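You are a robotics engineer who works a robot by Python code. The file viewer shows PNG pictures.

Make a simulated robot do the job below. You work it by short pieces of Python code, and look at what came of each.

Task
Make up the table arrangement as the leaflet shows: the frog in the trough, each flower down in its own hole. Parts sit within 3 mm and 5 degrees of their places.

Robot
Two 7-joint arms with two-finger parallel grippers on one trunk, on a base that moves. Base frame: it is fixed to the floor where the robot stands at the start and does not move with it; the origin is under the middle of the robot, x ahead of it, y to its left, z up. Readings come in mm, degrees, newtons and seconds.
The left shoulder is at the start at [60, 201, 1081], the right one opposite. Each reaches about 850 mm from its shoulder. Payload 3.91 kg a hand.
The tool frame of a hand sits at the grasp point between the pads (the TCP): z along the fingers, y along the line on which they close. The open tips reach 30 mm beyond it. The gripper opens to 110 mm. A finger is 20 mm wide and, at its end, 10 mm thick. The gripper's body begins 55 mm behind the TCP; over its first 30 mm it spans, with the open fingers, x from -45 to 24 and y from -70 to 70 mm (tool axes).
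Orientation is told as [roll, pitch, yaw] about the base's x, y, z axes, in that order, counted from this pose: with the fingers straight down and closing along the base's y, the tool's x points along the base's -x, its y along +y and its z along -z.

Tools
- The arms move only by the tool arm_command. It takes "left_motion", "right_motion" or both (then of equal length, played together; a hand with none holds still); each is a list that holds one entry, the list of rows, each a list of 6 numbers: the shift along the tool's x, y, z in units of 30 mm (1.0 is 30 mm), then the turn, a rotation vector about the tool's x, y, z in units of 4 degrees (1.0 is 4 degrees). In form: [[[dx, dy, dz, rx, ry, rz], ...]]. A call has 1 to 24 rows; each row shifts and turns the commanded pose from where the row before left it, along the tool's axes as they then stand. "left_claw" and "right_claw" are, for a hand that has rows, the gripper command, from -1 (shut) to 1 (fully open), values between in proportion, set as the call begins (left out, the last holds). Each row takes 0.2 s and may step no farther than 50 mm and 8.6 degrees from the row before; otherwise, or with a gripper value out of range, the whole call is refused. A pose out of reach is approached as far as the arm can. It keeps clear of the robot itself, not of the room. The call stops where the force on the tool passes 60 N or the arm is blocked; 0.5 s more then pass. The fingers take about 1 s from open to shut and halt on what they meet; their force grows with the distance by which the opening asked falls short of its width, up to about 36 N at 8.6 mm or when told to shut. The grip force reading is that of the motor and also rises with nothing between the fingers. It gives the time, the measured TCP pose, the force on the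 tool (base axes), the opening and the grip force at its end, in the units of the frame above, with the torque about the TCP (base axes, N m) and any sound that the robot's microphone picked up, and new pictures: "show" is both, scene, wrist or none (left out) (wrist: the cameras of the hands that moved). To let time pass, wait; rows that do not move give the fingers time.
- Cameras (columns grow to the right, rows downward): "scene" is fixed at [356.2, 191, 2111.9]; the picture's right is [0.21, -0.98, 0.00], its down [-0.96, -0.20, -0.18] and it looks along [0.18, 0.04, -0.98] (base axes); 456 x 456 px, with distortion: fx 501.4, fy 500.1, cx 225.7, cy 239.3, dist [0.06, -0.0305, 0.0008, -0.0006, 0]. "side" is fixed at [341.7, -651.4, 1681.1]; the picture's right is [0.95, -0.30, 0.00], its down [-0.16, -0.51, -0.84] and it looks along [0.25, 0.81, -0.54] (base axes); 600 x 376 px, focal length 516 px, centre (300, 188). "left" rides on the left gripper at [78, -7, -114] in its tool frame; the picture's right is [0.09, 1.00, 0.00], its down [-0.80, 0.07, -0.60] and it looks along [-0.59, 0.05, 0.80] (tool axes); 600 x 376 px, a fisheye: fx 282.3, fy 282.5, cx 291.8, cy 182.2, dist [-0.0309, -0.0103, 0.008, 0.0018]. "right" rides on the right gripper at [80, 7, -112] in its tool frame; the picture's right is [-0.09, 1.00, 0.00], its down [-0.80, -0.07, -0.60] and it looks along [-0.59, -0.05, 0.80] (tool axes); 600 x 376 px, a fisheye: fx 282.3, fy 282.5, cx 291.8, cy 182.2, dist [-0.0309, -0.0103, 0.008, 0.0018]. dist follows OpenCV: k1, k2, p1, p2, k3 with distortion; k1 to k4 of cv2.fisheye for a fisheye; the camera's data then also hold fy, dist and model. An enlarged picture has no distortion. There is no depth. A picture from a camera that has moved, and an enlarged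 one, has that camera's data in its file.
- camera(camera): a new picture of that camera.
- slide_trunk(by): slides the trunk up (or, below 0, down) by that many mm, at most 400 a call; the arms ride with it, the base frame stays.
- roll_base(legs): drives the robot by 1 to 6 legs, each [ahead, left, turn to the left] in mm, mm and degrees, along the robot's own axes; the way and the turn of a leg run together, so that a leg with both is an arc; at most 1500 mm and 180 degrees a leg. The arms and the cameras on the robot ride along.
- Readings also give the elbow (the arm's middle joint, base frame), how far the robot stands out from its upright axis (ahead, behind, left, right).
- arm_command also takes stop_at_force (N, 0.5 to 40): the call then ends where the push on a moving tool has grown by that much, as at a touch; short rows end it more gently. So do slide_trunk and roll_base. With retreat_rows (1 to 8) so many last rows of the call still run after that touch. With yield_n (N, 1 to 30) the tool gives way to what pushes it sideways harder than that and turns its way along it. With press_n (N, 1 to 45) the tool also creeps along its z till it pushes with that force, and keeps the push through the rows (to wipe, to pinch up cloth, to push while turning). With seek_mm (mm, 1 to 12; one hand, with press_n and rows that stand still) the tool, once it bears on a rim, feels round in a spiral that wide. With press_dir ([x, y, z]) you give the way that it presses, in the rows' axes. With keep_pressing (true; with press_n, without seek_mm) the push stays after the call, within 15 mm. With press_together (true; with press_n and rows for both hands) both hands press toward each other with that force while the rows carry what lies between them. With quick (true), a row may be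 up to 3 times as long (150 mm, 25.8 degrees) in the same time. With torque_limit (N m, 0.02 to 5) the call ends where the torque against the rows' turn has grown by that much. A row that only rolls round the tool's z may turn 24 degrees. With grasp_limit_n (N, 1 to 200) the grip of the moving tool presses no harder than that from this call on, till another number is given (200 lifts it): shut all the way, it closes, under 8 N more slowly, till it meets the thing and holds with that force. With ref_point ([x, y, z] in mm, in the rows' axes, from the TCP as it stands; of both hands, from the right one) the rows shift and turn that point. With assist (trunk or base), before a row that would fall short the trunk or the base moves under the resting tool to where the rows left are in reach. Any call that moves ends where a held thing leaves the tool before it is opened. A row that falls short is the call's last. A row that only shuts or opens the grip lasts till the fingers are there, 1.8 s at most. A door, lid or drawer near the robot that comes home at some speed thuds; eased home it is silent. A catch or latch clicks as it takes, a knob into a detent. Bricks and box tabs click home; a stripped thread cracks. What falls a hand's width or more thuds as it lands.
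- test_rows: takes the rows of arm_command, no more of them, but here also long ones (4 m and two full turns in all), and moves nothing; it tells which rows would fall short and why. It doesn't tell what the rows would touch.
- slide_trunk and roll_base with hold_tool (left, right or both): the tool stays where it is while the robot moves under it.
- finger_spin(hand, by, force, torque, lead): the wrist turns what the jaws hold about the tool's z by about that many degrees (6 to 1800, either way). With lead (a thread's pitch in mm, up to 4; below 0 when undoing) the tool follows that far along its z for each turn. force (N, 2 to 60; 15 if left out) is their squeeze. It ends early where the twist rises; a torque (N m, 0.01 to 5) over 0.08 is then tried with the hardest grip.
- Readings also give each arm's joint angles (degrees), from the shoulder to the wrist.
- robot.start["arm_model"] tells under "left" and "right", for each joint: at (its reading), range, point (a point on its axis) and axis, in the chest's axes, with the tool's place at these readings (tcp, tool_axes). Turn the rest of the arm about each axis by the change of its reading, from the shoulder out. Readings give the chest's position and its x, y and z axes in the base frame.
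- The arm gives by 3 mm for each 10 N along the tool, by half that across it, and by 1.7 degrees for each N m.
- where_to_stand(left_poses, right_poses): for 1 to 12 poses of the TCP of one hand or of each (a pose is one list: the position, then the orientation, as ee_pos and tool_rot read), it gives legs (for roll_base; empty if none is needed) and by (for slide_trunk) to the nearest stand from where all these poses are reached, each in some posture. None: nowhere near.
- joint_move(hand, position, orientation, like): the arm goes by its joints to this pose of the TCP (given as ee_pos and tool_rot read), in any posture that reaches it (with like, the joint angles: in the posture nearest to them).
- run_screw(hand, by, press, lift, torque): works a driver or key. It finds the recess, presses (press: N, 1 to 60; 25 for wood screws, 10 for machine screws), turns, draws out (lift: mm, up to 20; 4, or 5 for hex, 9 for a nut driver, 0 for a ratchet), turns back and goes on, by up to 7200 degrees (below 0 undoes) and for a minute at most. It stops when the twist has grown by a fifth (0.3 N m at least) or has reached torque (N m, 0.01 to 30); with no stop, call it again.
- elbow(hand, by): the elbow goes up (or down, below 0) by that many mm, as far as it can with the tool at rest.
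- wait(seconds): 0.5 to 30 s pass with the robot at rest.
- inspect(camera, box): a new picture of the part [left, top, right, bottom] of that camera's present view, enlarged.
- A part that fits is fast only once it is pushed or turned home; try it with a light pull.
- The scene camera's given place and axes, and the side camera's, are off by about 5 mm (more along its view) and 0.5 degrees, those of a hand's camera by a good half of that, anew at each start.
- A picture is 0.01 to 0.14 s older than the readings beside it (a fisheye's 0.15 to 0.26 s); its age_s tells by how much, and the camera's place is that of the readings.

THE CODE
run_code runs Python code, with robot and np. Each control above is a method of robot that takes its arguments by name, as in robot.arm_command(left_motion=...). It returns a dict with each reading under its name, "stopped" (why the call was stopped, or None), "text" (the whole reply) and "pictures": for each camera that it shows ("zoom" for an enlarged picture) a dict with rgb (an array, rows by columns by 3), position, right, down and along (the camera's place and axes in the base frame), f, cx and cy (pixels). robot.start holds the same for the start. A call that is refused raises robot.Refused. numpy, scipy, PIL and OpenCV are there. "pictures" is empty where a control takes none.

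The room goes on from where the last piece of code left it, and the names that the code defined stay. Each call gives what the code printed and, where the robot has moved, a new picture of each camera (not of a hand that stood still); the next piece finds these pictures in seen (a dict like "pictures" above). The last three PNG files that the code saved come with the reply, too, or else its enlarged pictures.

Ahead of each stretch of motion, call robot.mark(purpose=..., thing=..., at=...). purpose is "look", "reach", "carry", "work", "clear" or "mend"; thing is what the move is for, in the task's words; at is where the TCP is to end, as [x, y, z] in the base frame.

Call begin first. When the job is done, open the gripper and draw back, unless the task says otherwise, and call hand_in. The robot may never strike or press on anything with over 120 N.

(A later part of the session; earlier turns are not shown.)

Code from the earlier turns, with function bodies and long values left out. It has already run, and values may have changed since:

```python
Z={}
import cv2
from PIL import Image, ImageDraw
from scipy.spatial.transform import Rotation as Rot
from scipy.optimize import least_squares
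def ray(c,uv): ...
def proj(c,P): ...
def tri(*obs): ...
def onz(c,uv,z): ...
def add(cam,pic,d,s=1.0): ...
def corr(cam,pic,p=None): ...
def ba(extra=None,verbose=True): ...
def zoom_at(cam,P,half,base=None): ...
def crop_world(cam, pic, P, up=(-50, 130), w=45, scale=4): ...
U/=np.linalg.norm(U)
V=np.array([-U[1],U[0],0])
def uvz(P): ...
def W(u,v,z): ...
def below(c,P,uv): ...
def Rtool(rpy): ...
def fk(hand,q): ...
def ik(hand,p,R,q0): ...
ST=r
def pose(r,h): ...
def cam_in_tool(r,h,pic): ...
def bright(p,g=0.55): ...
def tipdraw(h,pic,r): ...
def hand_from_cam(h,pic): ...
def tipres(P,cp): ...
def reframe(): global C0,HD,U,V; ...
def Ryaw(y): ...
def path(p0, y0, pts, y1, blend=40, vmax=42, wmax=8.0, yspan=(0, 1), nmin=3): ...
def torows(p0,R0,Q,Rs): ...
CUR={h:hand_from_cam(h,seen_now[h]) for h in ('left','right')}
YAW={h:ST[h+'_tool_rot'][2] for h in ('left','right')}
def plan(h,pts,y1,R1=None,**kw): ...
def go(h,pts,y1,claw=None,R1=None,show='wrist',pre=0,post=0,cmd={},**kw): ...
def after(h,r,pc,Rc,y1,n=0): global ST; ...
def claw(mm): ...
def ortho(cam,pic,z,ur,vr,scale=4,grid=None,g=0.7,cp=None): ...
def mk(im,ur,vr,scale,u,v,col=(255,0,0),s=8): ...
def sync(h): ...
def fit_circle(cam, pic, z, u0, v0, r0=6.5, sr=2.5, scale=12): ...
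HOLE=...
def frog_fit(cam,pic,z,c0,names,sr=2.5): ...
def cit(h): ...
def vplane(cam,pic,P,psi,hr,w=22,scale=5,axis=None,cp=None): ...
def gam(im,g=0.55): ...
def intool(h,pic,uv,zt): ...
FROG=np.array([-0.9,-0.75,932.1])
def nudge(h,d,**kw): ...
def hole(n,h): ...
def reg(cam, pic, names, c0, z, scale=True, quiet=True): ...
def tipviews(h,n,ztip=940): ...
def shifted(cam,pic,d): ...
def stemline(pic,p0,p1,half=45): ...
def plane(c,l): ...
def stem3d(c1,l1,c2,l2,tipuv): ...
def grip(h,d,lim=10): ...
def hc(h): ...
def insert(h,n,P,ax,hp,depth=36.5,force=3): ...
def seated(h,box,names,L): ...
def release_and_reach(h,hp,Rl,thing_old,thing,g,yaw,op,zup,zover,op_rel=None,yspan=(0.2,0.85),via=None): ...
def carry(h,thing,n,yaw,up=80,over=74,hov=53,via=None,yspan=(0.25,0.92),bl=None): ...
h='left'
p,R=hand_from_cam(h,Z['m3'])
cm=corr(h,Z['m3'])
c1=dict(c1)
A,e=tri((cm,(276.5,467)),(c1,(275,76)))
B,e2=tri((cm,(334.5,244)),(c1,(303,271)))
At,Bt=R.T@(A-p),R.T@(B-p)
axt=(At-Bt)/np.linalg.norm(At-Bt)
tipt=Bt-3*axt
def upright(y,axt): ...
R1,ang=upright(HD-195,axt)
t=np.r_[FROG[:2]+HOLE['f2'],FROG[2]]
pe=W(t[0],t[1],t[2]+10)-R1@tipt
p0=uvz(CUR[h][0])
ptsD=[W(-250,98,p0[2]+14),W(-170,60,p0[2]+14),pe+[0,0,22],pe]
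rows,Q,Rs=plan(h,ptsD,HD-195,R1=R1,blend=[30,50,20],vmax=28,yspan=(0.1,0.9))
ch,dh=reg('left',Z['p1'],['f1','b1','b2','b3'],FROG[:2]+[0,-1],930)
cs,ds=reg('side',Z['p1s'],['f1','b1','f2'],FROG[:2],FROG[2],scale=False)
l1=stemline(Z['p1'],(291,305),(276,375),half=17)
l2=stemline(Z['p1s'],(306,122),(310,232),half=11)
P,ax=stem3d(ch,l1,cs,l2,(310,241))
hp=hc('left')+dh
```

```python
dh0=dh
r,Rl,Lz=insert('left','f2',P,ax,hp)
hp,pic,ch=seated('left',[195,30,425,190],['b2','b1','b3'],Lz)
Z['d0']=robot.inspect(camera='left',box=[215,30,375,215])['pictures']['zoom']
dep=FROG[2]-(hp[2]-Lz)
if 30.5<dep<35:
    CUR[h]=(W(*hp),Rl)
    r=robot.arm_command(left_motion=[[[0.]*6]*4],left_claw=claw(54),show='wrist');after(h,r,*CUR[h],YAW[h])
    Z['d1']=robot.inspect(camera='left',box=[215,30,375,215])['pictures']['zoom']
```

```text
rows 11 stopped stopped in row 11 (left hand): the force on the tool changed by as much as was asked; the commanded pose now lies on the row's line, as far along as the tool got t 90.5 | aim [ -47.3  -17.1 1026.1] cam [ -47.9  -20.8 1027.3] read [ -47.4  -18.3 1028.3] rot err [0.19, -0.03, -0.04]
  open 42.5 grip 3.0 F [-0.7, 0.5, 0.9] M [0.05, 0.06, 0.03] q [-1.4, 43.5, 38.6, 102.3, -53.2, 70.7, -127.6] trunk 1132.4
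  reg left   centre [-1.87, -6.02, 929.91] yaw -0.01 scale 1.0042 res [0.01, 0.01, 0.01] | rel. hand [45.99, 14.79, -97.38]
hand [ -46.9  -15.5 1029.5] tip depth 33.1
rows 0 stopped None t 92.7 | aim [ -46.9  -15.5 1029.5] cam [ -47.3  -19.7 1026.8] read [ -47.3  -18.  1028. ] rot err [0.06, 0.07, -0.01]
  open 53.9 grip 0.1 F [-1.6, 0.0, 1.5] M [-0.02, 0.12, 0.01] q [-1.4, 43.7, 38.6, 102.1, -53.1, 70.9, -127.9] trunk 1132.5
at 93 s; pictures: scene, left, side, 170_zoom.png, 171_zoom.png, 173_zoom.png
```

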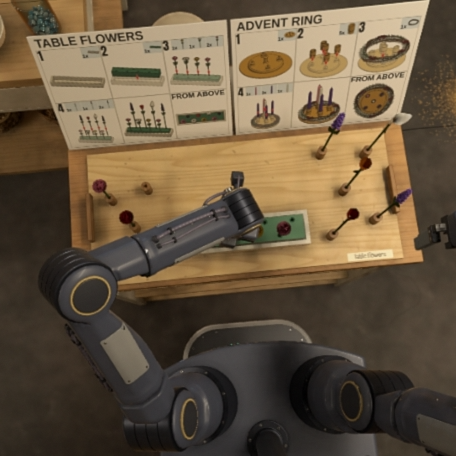

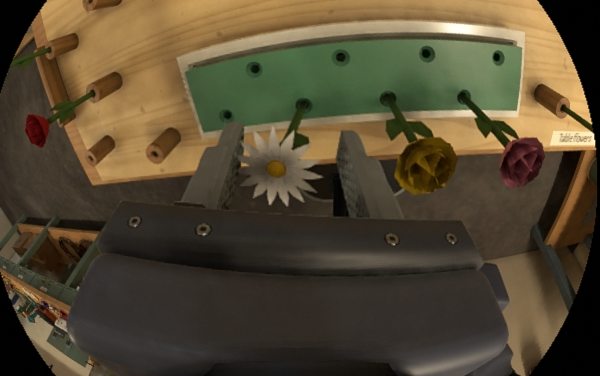

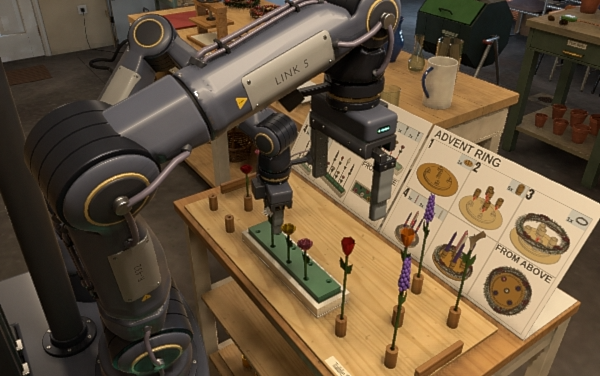

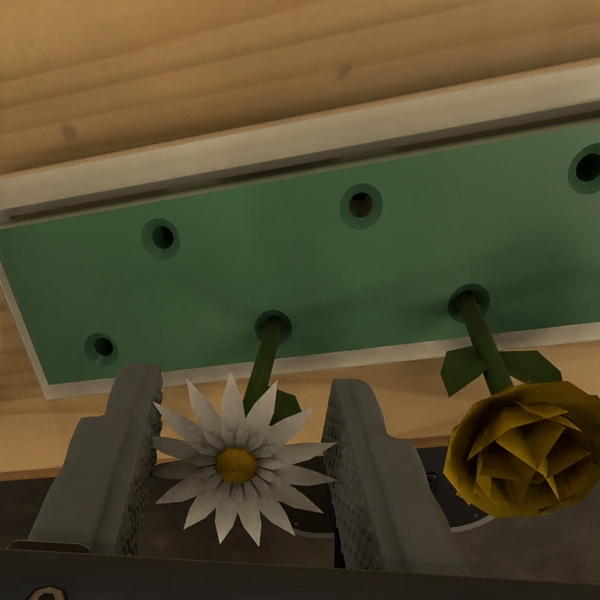

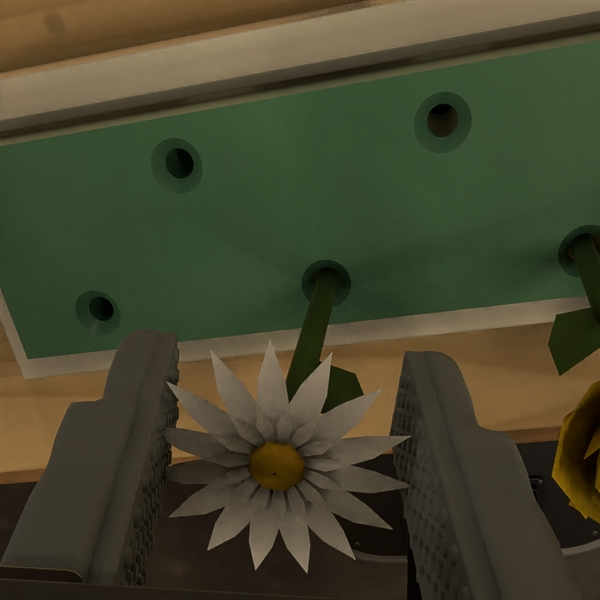

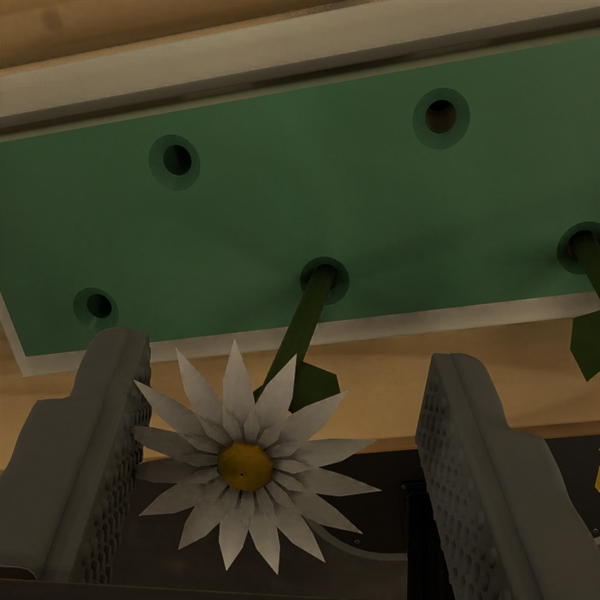

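```python
a=robot.inspect(camera='left',box=[220,135,270,185])['pictures']['zoom']
b=zoom_at('side',W(-35,-18,1005),26)
c=robot.inspect(camera='left',box=[340,110,470,215])['pictures']['zoom']
Image.fromarray(np.hstack([gam(a['rgb'],.5),gam(c['rgb'],.5)])).save('a.png')
Image.fromarray(cv2.resize(gam(b['rgb'],.5),None,fx=1.7,fy=1.7,interpolation=cv2.INTER_CUBIC)).save('b.png')
Z['d2']=a
print(r['text'])
```

```text
t: 92.7
left_ee_pos: [569.3, 247.5, 1028.0]
left_tool_rot: [-8.0, 0.0, -177.9]
left_force: [-1.6, 0.0, 1.5]
left_mean force: [-0.7, -0.66, 0.26]
left_moment: [-0.02, 0.12, 0.01]
left_opening: 53.9
left_grasp_force: 0.1
left_joint angles: [-1.4, 43.7, 38.6, 102.1, -53.1, 70.9, -127.9]
left_elbow: [380.0, 427.1, 1365.0]
right_ee_pos: [575.0, -129.5, 1338.9]
right_tool_rot: [0.0, 0.1, 16.4]
right_force: [0.1, 0.3, -0.6]
right_mean force: [-0.03, -0.16, -0.02]
right_moment: [-0.02, 0.01, 0.04]
right_opening: 109.9
right_grasp_force: 0.1
right_joint angles: [6.5, -6.3, 13.0, 79.7, -19.5, 107.7, 0.6]
right_elbow: [287.3, -210.9, 1449.7]
left joints allow a turn about the tool's z of: [50.0, -360.0]
trunk travel left (down, up): [-578.0, 12.0]
robot x, y, heading: [178.7, 77.4, 16.4]
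stands out: [522.0, 287.0, 351.0, 380.0]
chest position: [179.2, 78.4, 1132.5]
chest axes: [[0.9592, 0.2826, -0.0013], [-0.2826, 0.9592, 0.0006], [0.0014, -0.0002, 1.0]]
stops so far: 1, the hardest at 63 N
at 93 s; pictures: a.png, b.png
```

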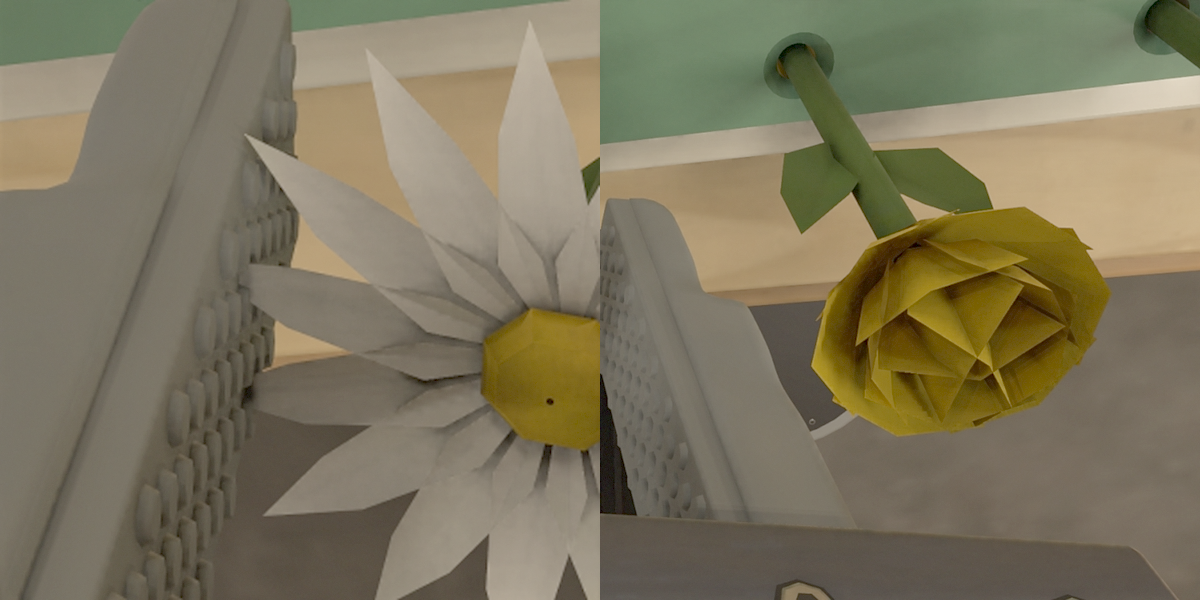

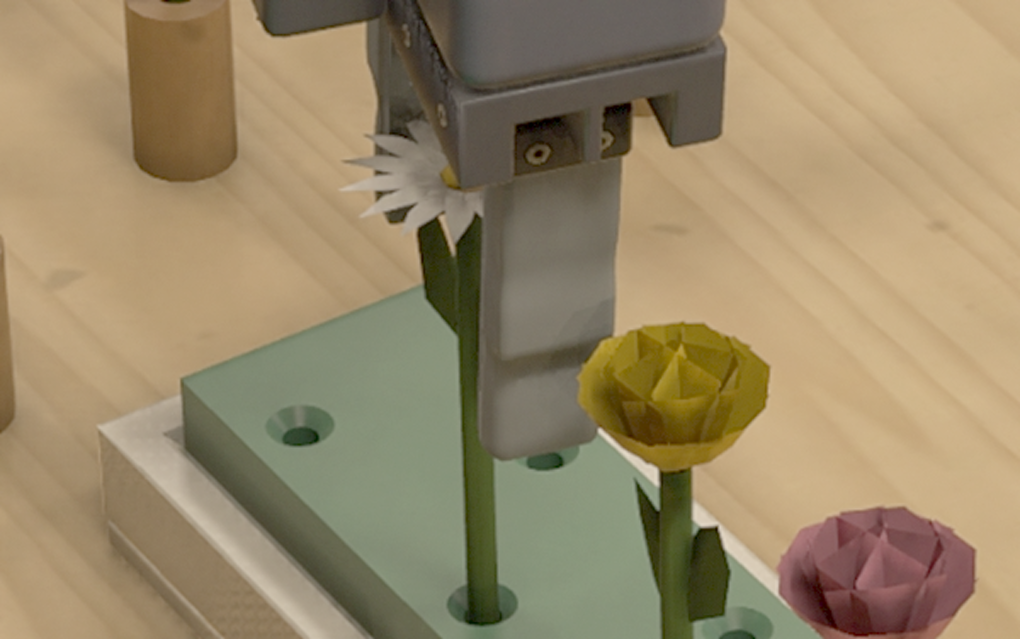

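```python
def daisy_state():
    pic=robot.inspect(camera='left',box=[195,30,375,215])['pictures']['zoom']
    im=pic['rgb'].astype(float);m=((im[...,2]<0.25*im[...,0])&(im[...,0]>55)&(im[...,1]>0.55*im[...,0])).astype(np.uint8);m[:330]=0;m[:,430:]=0
    n,lab,st,cen=cv2.connectedComponentsWithStats(m);i=1+np.argmax(st[1:,4])
    c=intool('left',pic,cen[i],4.0);print('  daisy centre in tool',c.round(2).tolist(),'gap to left pad',round(c[1]+ST['left_opening']/2,2));return pic
def pullstep(d,op,n=3):
    p,R=CUR[h];Q=[p+R@np.array(d)*min(1,(i+1)/2) for i in range(2+n)]
    r=robot.arm_command(left_motion=[torows(p,R,Q,[R]*len(Q))],left_claw=claw(op),show='wrist');after(h,r,Q[-1],R,YAW[h])
    f=np.array(r['left_mean force']);print('  mean force u,v,z',np.round([f@U,f@V,f[2]],2).tolist(),'tool',np.round(R.T@f,2).tolist())
    return r
daisy_state()
robot.mark(purpose='mend',thing='daisy',at=(CUR[h][0]-4*U).tolist())
r=pullstep([-1.0,-2.0,0.2],57.5)
Z['d3']=daisy_state()
Z['d3s']=zoom_at('side',W(-0,-18,960),52)
```

```text
daisy centre in tool [-1.6, -7.07, 4.0] gap to left pad 19.88
rows 0 stopped None t 93.7 | aim [ -49.1  -16.  1029.5] cam [ -48.3  -20.4 1025.3] read [ -48.7  -17.3 1027.1] rot err [0.02, -0.09, 0.05]
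  open 57.0 grip 0.1 F [0.5, -4.9, -0.8] M [-0.06, 0.11, 0.02] q [-1.1, 43.4, 38.6, 102.7, -53.2, 70.3, -127.8] trunk 1134.2
  mean force u,v,z [4.48, -1.25, -0.98] tool [-0.05, 4.74, 0.36]
  daisy centre in tool [-1.97, -8.92, 4.0] gap to left pad 19.58
at 94 s; pictures: scene, left, side, 178_zoom.png, 180_zoom.png, 181_zoom.png
```

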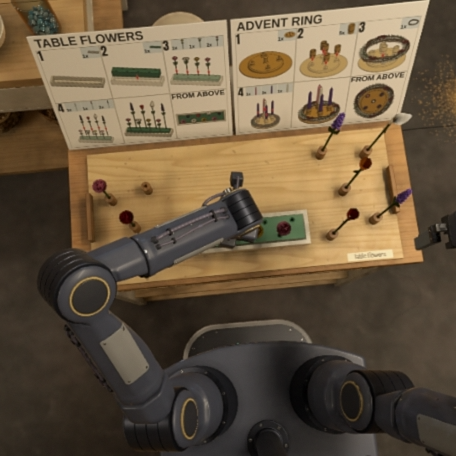

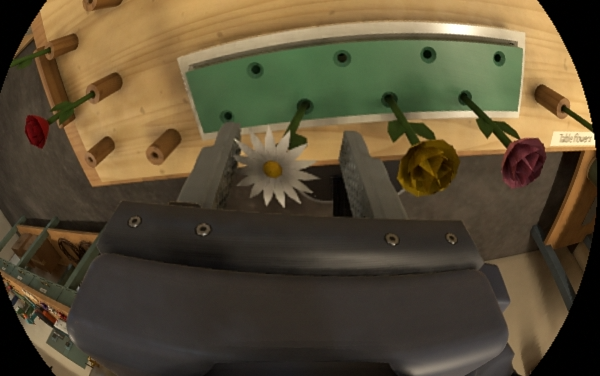

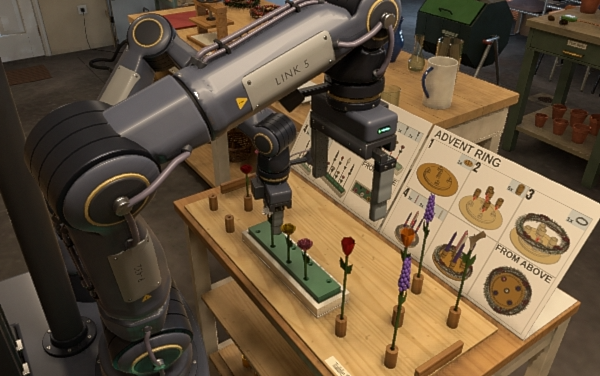

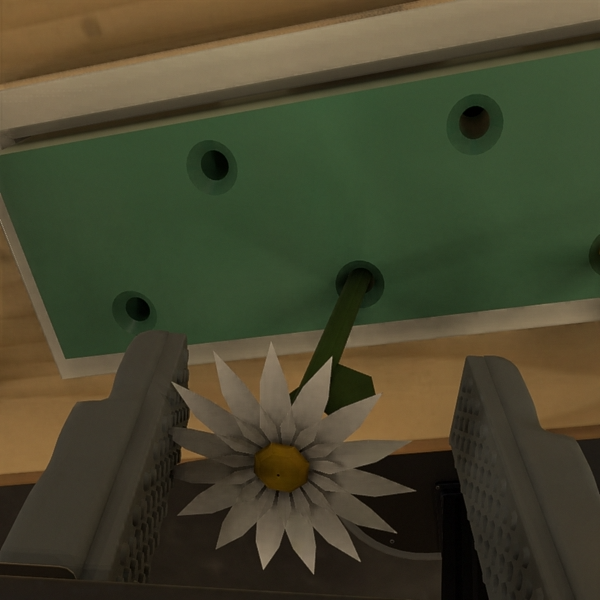

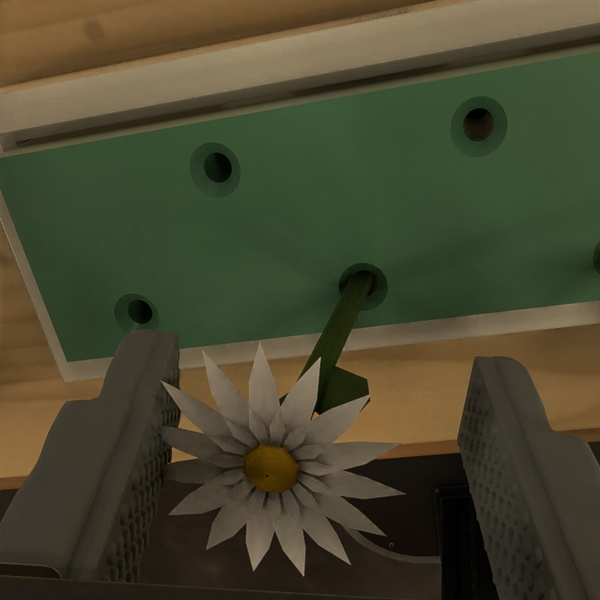

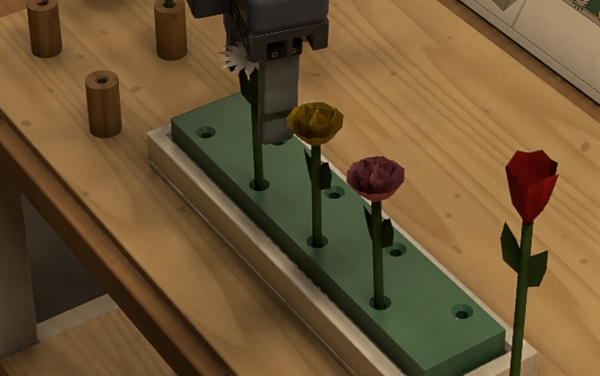

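```python
r=robot.wait(seconds=2);f=np.array(r['left_mean force']);print(r['left_opening'],np.round([f@U,f@V,f[2]],2),r['left_moment'])
ST=r
Z['d3']=daisy_state()
Z['d3s']=robot.inspect(camera='side',box=[295,265,365,325])['pictures']['zoom']
Z['d4']=robot.inspect(camera='left',box=[218,135,268,185])['pictures']['zoom']
Image.fromarray(np.hstack([gam(Z['d2']['rgb'],.5),gam(Z['d4']['rgb'],.5)])).save('a.png')
Image.fromarray(gam(Z['d3s']['rgb'],.7)).save('b.png')
cs,ds=reg('side',Z['d3s'],['b4'],FROG[:2],FROG[2],scale=False)
```

```text
57.0 [ 4.4 -1.2 -0.5] [-0.1, 0.14, 0.03]
  daisy centre in tool [-1.97, -8.93, 4.0] gap to left pad 19.57
  reg side [[-0.71, -0.48]]
at 96 s; pictures: scene, side, a.png, b.png
```

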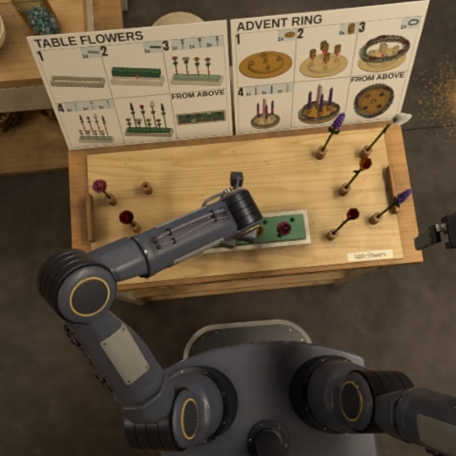

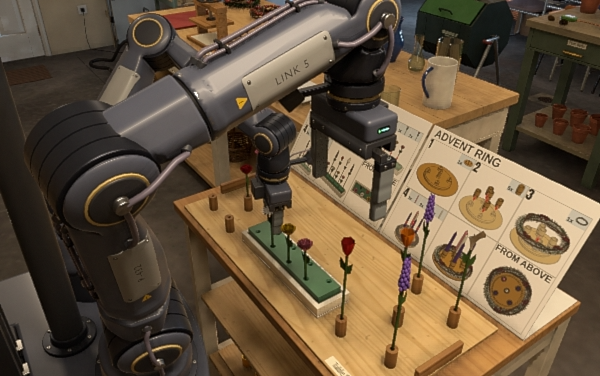

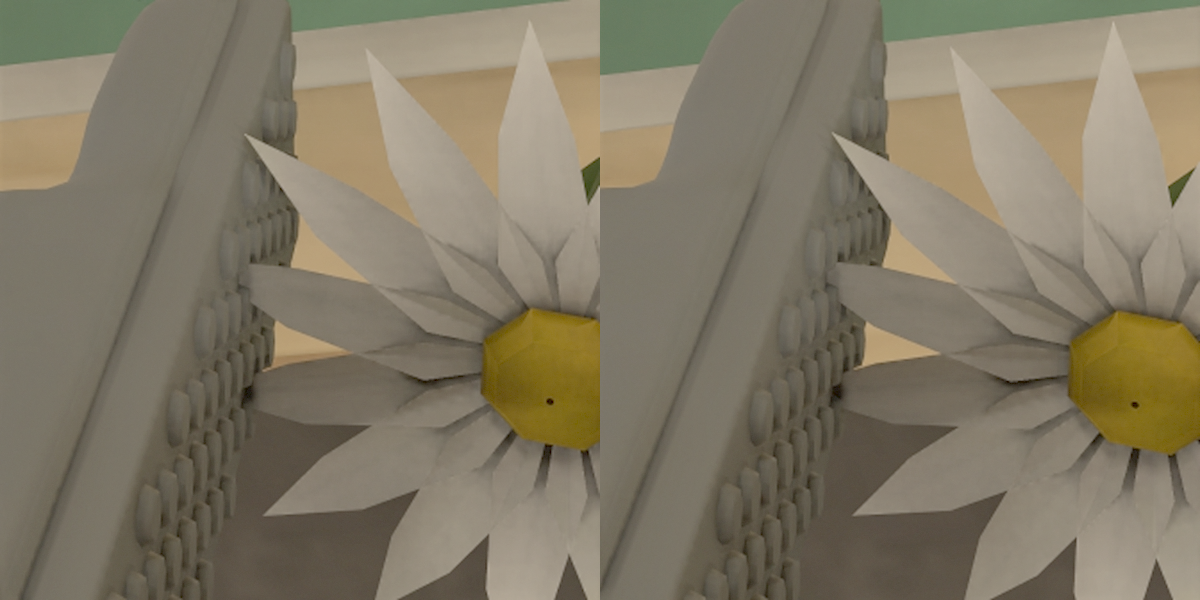

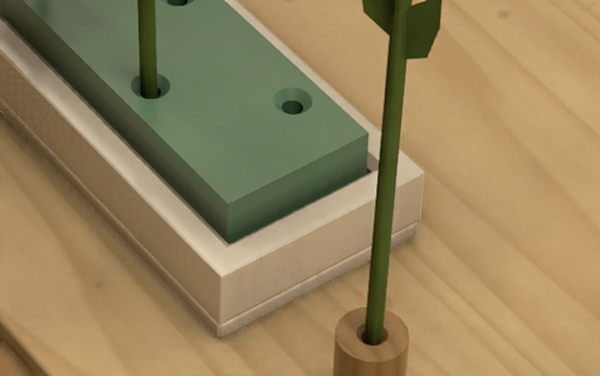

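```python
def peel(deg,d=(0,0,0),n=None,piv=(-2,-29.5,5),guard=5):
    p,R=CUR[h];piv=np.array(piv,float);n=n or max(2,int(np.ceil(abs(deg)/3)));c=p+R@piv;Q=[];Rs=[]
    dw=d[0]*U+d[1]*V+np.array([0,0,d[2]])
    for i in list(range(1,n+1))+[n]*3:
        Rn=R@Rot.from_rotvec([np.radians(deg)*i/n,0,0]).as_matrix();Q.append(c+dw*min(1,1.5*i/n)-Rn@piv);Rs.append(Rn)
    r=robot.arm_command(left_motion=[torows(p,R,Q,Rs)],stop_at_force=guard,show='wrist');y=YAW[h];after(h,r,Q[-1],Rs[-1],y);YAW[h]=y
    f=np.array(r.get('left_mean force',r['left_force']));m=np.array(r['left_moment']);print('  force u,v,z',np.round([f@U,f@V,f[2]],2).tolist(),'moment tool',np.round(Rs[-1].T@m,2).tolist(),'rot',r['left_tool_rot'])
    Z['d4']=robot.inspect(camera='left',box=[200,70,370,215])['pictures']['zoom']
    Z['d5']=robot.inspect(camera='left',box=[218,135,268,185])['pictures']['zoom']
    Z['d5s']=zoom_at('side',W(-30,-18,975),40)
    Image.fromarray(np.hstack([gam(Z['d4']['rgb'],.5),gam(Z['d5']['rgb'],.5),np.vstack([gam(Z['d5s']['rgb'],.6),np.zeros((224,600,3),np.uint8)])])).save('a.png')
    return r
r=peel(-12,d=(1.2,-0.5,0))
```

```text
rows 0 stopped None t 97.3 | aim [ -48.7  -16.3 1035.7] cam [ -49.1  -18.7 1033.3] read [ -49.3  -17.  1032.6] rot err [0.01, -0.12, -0.05]
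  open 57.0 grip 0.1 F [0.9, -4.4, -1.7] M [-0.08, 0.07, -0.01] q [8.2, 41.3, 43.9, 103.6, -46.4, 63.8, -135.8] trunk 1134.2
  force u,v,z [3.78, -0.44, -1.07] moment tool [-0.08, -0.07, 0.0] rot [4.2, 0.3, -177.7]
at 97 s; pictures: scene, left, side, a.png
```

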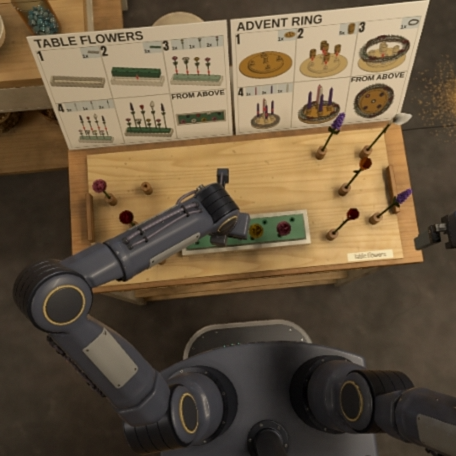

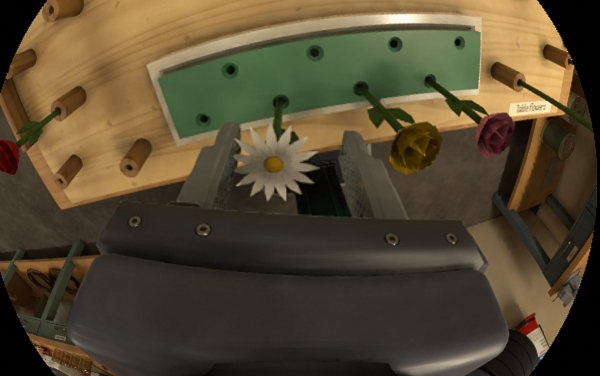

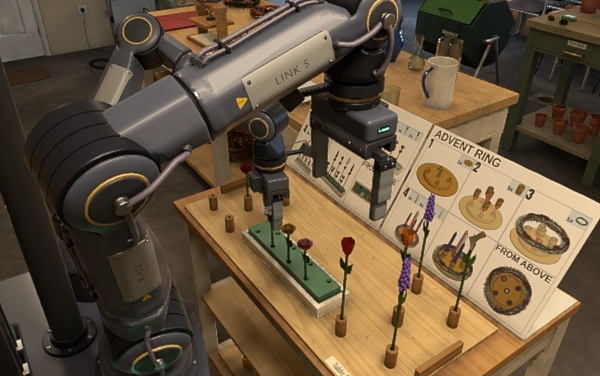

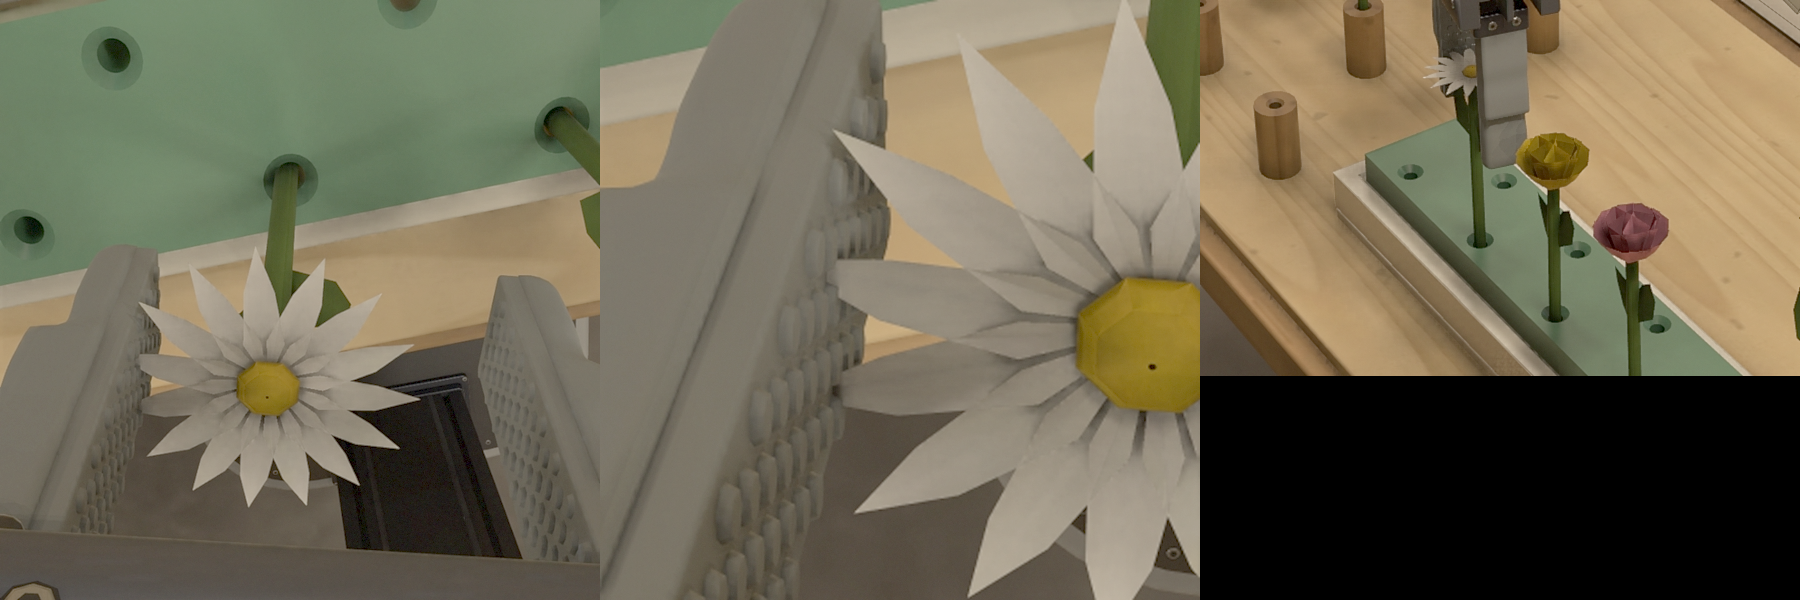

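```python
r=peel(-15,d=(0.6,0,0))
```

```text
rows 0 stopped None t 99.1 | aim [ -50.9  -15.6 1043. ] cam [ -51.2  -20.3 1040.3] read [ -51.7  -17.3 1042. ] rot err [0.73, -0.07, 0.06]
  open 57.3 grip 0.0 F [0.7, -0.6, 1.5] M [0.14, 0.07, 0.03] q [20.0, 41.7, 50.8, 104.0, -37.4, 58.3, -146.3] trunk 1133.1
  force u,v,z [1.41, -0.32, 1.77] moment tool [0.14, -0.05, -0.05] rot [18.7, 0.2, -177.8]
at 99 s; pictures: scene, left, side, a.png
```

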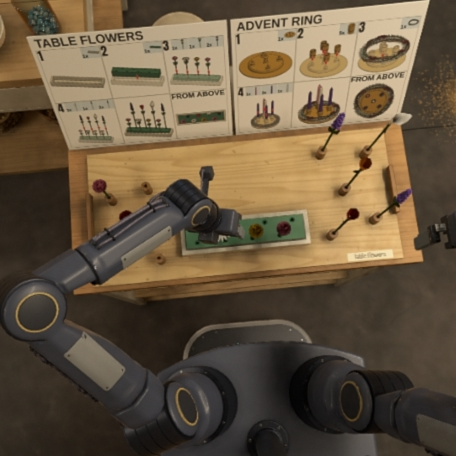

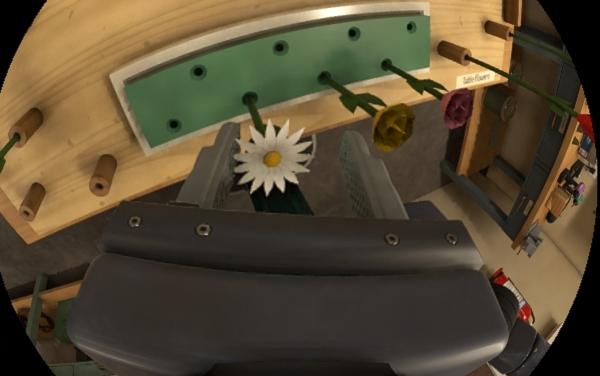

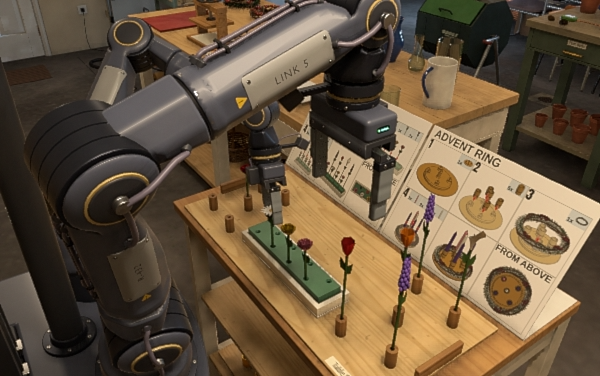

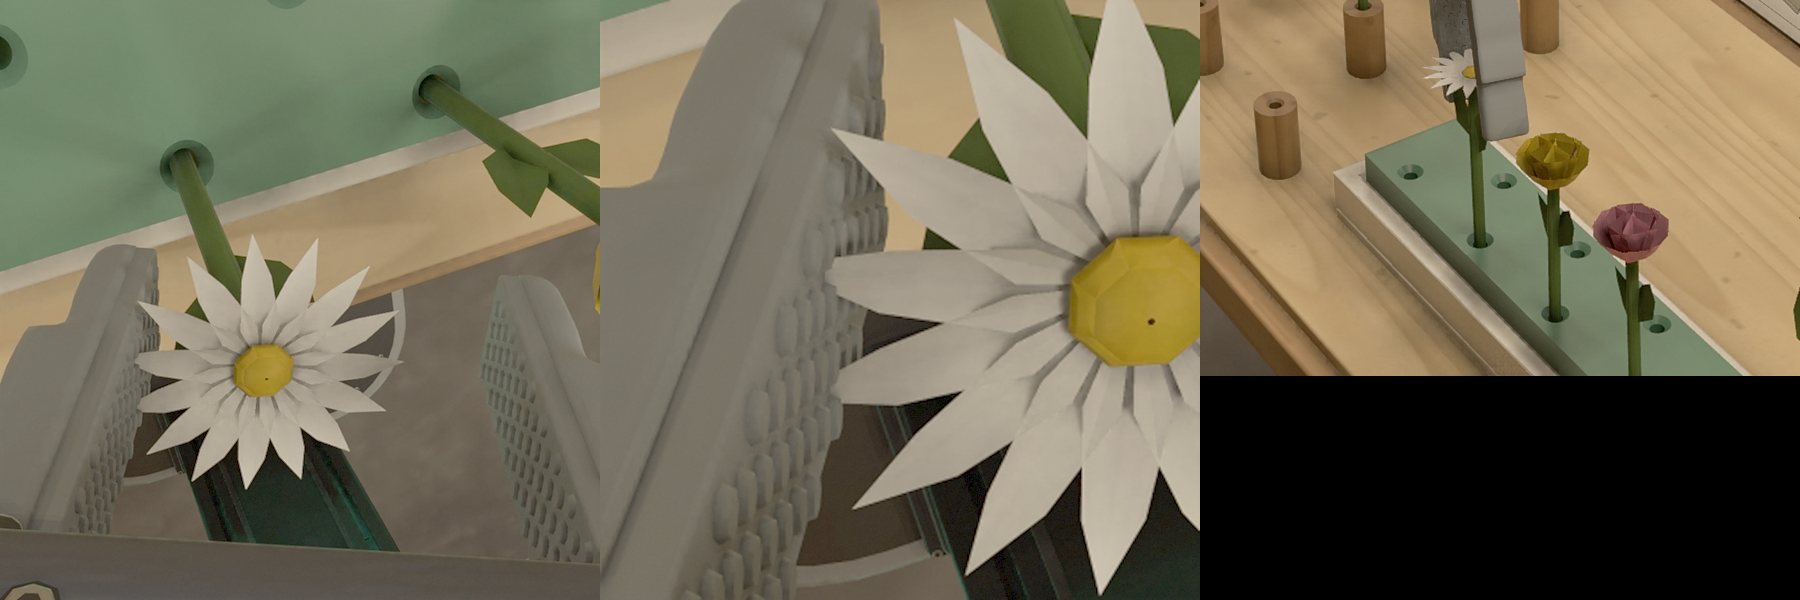

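```python
print(ST['left_elbow'])
r=peel(-12,d=(-0.6,0.1,0),guard=6)
```

```text
[335.4, 500.5, 1343.3]
rows 0 stopped None t 100.7 | aim [ -55.   -14.6 1048.1] cam [ -57.2  -17.  1045.4] read [ -56.7  -13.6 1046.7] rot err [2.18, -0.28, 0.34]
  open 58.3 grip 1.3 F [1.5, 2.4, -2.3] M [0.95, -0.11, 0.04] q [29.3, 43.9, 56.4, 104.0, -31.2, 55.8, -154.4] trunk 1133.1
  force u,v,z [-1.93, 2.14, -1.74] moment tool [0.95, 0.14, 0.05] rot [29.2, 0.6, -177.5]
at 101 s; pictures: scene, left, side, a.png
```

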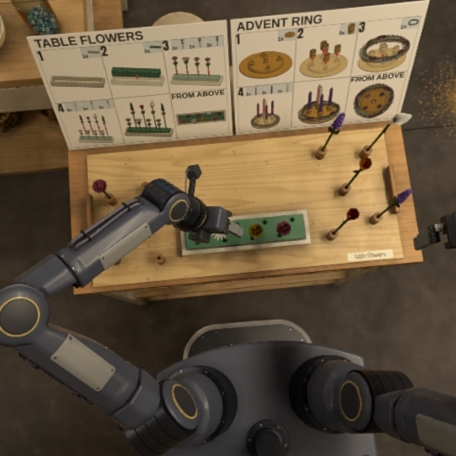

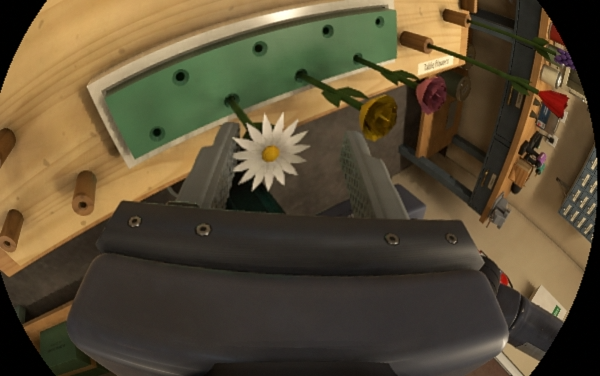

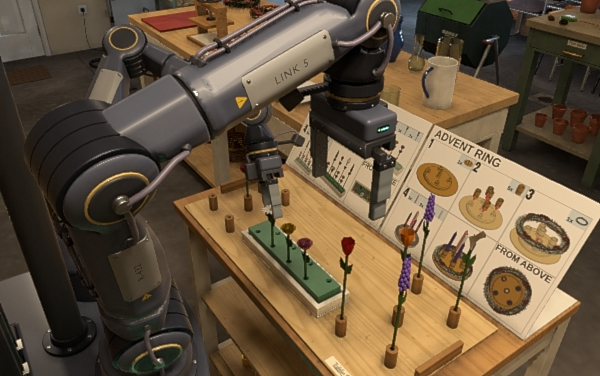

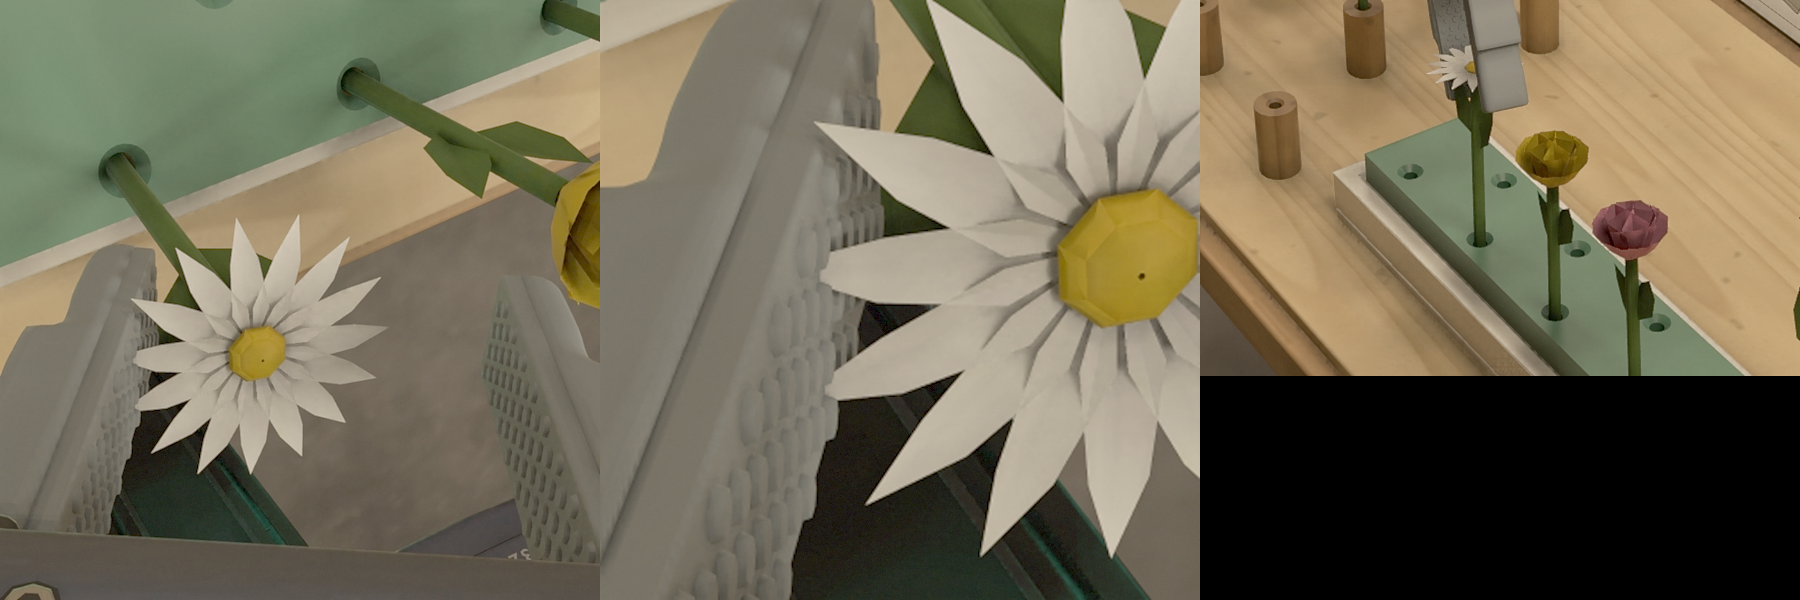

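```python
S={'4deg':(57.0,[(140,303),(192,266),(256,247),(325,258),(381,293),(415,346),(419,399),(400,448),(360,485),(306,504),(247,506),(194,490),(148,455)]),
'19deg':(57.3,[(139,301),(189,258),(254,234),(318,238),(369,266),(398,311),(403,362),(386,411),(351,453),(303,479),(247,489),(192,481),(147,452)]),
'29deg':(58.3,[(131,299),(177,248),(238,215),(299,214),(350,237),(381,278),(387,327),(375,377),(346,422),(303,456),(251,474),(198,474),(152,450)])}
def daisy_pose(pic,uv,op,rad=23.5,N=15):
    p,R=hand_from_cam('left',pic);c=corr('left',pic);k=np.arange(N)
    def pts(x):
        a=x[5]+k*2*np.pi/N;return x[:3]+Rot.from_rotvec([x[3],x[4],0]).apply(np.c_[rad*np.cos(a),rad*np.sin(a),0*a])
    s=least_squares(lambda x:(proj(c,p+pts(x)[:len(uv)]@R.T)-uv).ravel(),[-2,-8,6,0.2,0,-0.9])
    P=pts(s.x);print('centre',s.x[:3],'tilt',np.degrees(s.x[3:]),'res',round(np.abs(s.fun).mean(),1),'hidden tips',[(P[i]+[0,op/2,0]).round(1).tolist() for i in (12,13,14,0)])
    return s.x
for k,(op,uv) in S.items(): print(k);daisy_pose(Z['d4'],np.array(uv,float),op)
a=robot.inspect(camera='left',box=[218,110,262,154])['pictures']['zoom']
b=robot.inspect(camera='side',box=[295,265,365,325])['pictures']['zoom']
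c=zoom_at('side',W(-60,-18,1005),18)
Image.fromarray(np.hstack([gam(a['rgb'],.5),np.vstack([gam(b['rgb'],.7)[38:338],gam(c['rgb'],.5)[38:338]])])).save('a.png')
cs,ds=reg('side',b,['b4'],FROG[:2],FROG[2],scale=False)
```

```text
4deg
centre [-1.5 -8.7  6.7] tilt [  0.4  -1.  -54.7] res 0.8 hidden tips [[-15.6, 0.9, 6.3], [-6.7, -3.1, 6.5], [3.1, -3.2, 6.6], [12.1, 0.6, 6.8]]
19deg
centre [-1.8 -9.5 12.2] tilt [ 14.5  -1.4 -54.7] res 0.6 hidden tips [[-15.7, 0.9, 7.1], [-6.9, -3.1, 6.3], [2.9, -3.2, 6.6], [11.9, 0.5, 7.7]]
29deg
centre [ -0.1 -10.7  14.8] tilt [ 23.9  -2.8 -58.2] res 0.8 hidden tips [[-15.1, 2.2, 6.8], [-6.4, -2.1, 5.3], [3.3, -2.9, 5.5], [12.5, 0.1, 7.3]]
  reg side [[-1.88, 0.2]]
at 101 s; pictures: a.png
```

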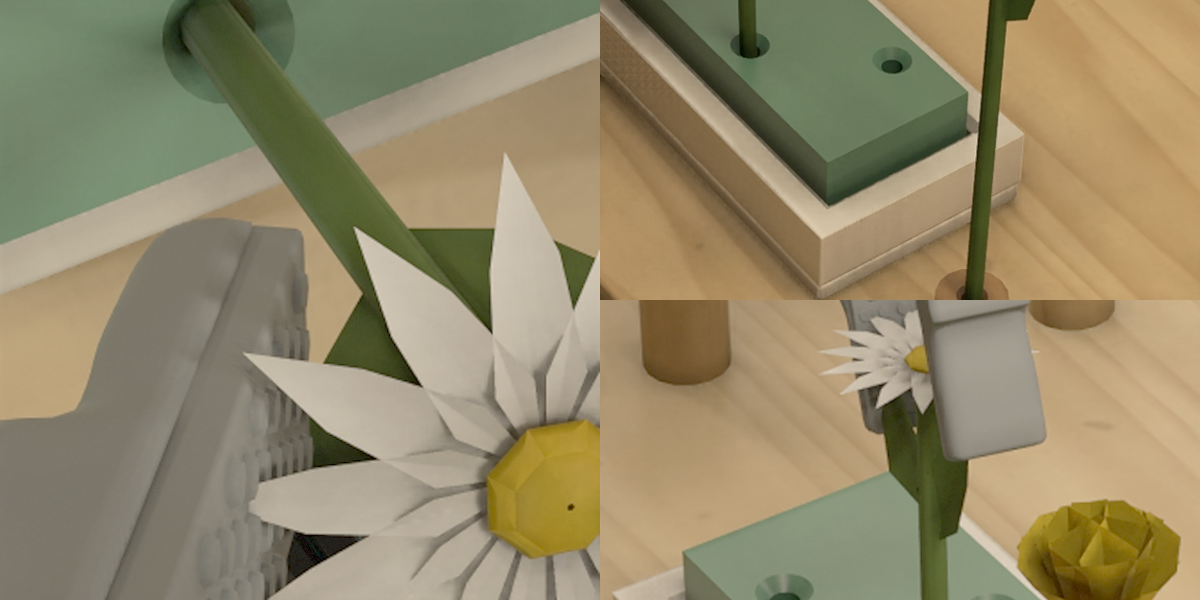

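```python
r=peel(-3,d=(0.3,0.8,-3.5),n=3,piv=(2,-29.5,24),guard=18)
b=robot.inspect(camera='side',box=[295,265,365,325])['pictures']['zoom'];cs,ds=reg('side',b,['b4'],FROG[:2],FROG[2],scale=False)
Image.fromarray(gam(b['rgb'],.7)).save('b.png')
```

```text
rows 0 stopped None t 102.2 | aim [ -56.5  -13.3 1045.2] cam [ -59.5  -17.1 1044.8] read [ -58.1  -13.2 1045.9] rot err [1.95, -0.21, 0.09]
  open 57.4 grip 0.1 F [-0.8, 3.5, 6.8] M [1.11, 0.06, 0.01] q [31.7, 45.5, 57.8, 103.4, -29.5, 55.9, -156.9] trunk 1133.8
  force u,v,z [-4.43, 0.09, 8.54] moment tool [1.11, -0.01, -0.01] rot [32.2, 0.4, -177.8]
  reg side [[-0.5, -0.74]]
at 102 s; pictures: scene, left, side, a.png, b.png
```

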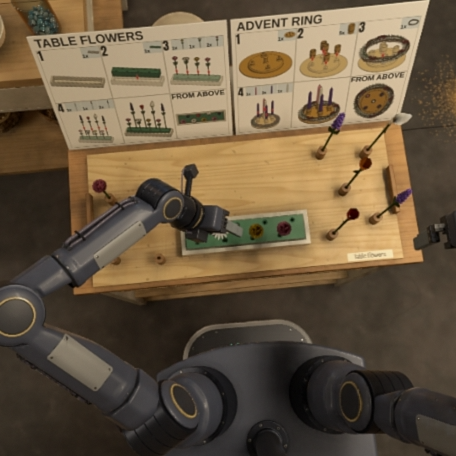

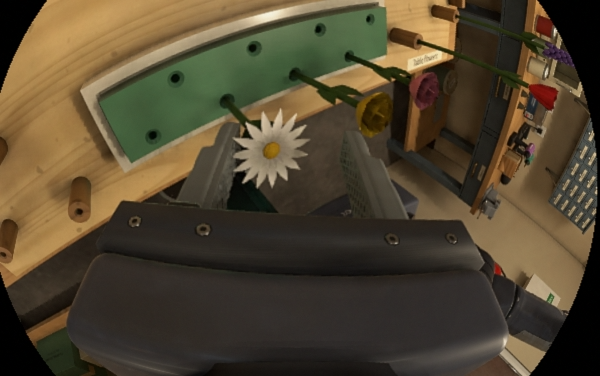

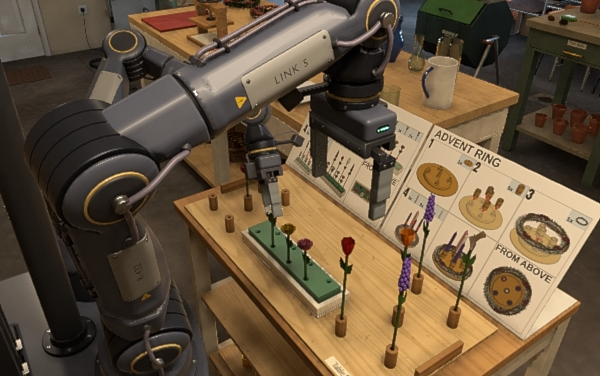

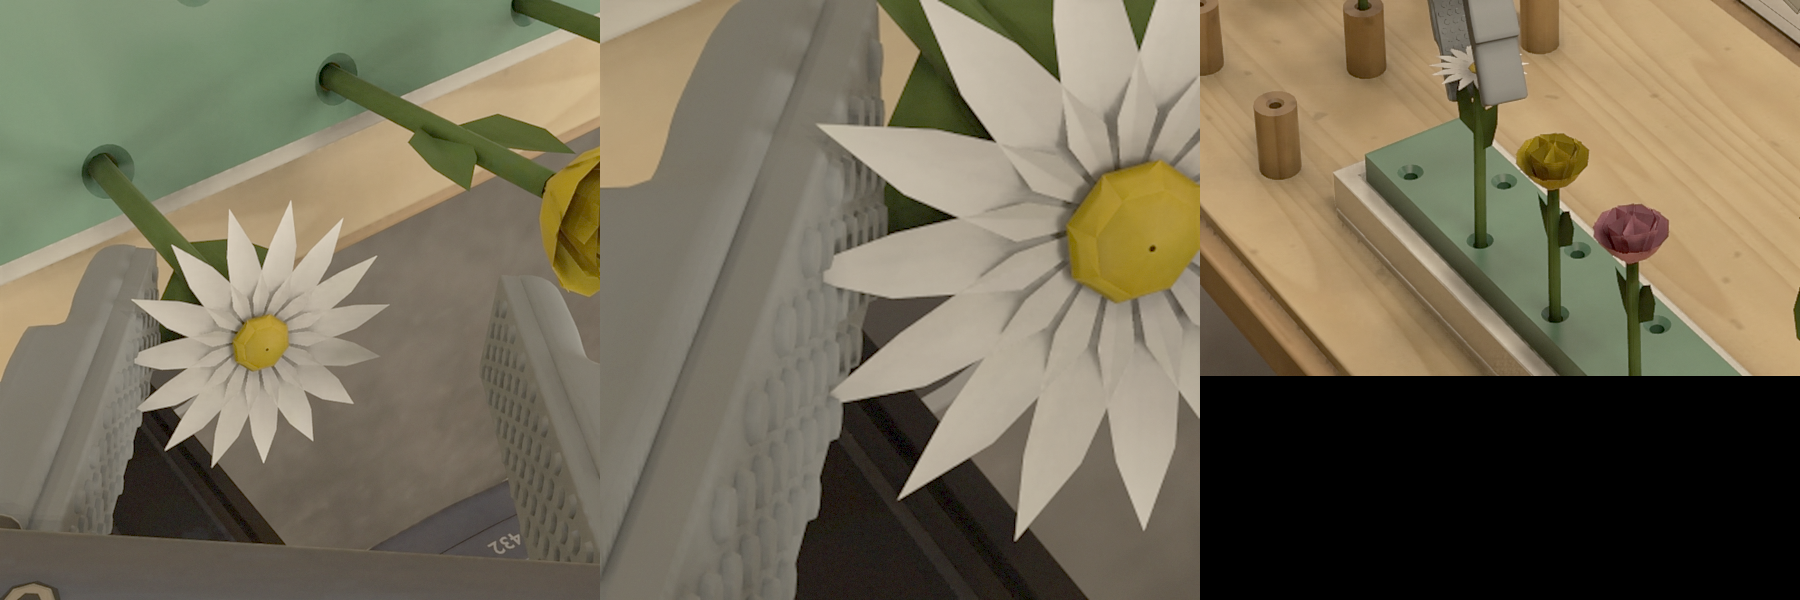

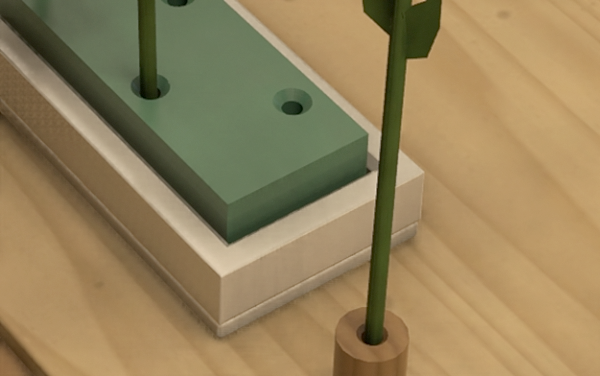

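```python
x=daisy_pose(Z['d4'],np.array([(131,299),(172,244),(230,208),(290,201),(343,218),(378,256),(390,305),(380,357),(353,404),(313,442),(263,463),(212,468),(165,450)],float),57.4)
r=peel(-3,d=(-0.5,0,0),n=3,piv=(2,-29.5,24),guard=14)
b=robot.inspect(camera='side',box=[295,265,365,325])['pictures']['zoom'];cs,ds=reg('side',b,['b4'],FROG[:2],FROG[2],scale=False)
Image.fromarray(gam(b['rgb'],.7)).save('b.png')
```

```text
centre [  1.5 -10.3  15.5] tilt [ 26.4  -3.6 -62.6] res 0.5 hidden tips [[-14.8, 3.7, 7.0], [-6.5, -1.1, 5.2], [3.2, -2.6, 5.1], [12.6, -0.4, 6.9]]
rows 0 stopped None t 103.6 | aim [ -58.9  -12.8 1045.8] cam [ -60.7  -16.7 1045.5] read [ -60.7  -14.6 1046.6] rot err [1.52, -0.41, 0.18]
  open 56.8 grip 0.0 F [-2.5, 2.2, 10.5] M [0.69, 0.01, 0.01] q [34.6, 46.8, 59.6, 103.7, -27.8, 55.2, -159.4] trunk 1133.8
  force u,v,z [-3.19, -1.23, 9.82] moment tool [0.69, 0.02, 0.0] rot [35.8, 0.6, -177.6]
  reg side [[-0.41, -0.7]]
at 104 s; pictures: scene, left, side, a.png, b.png
```

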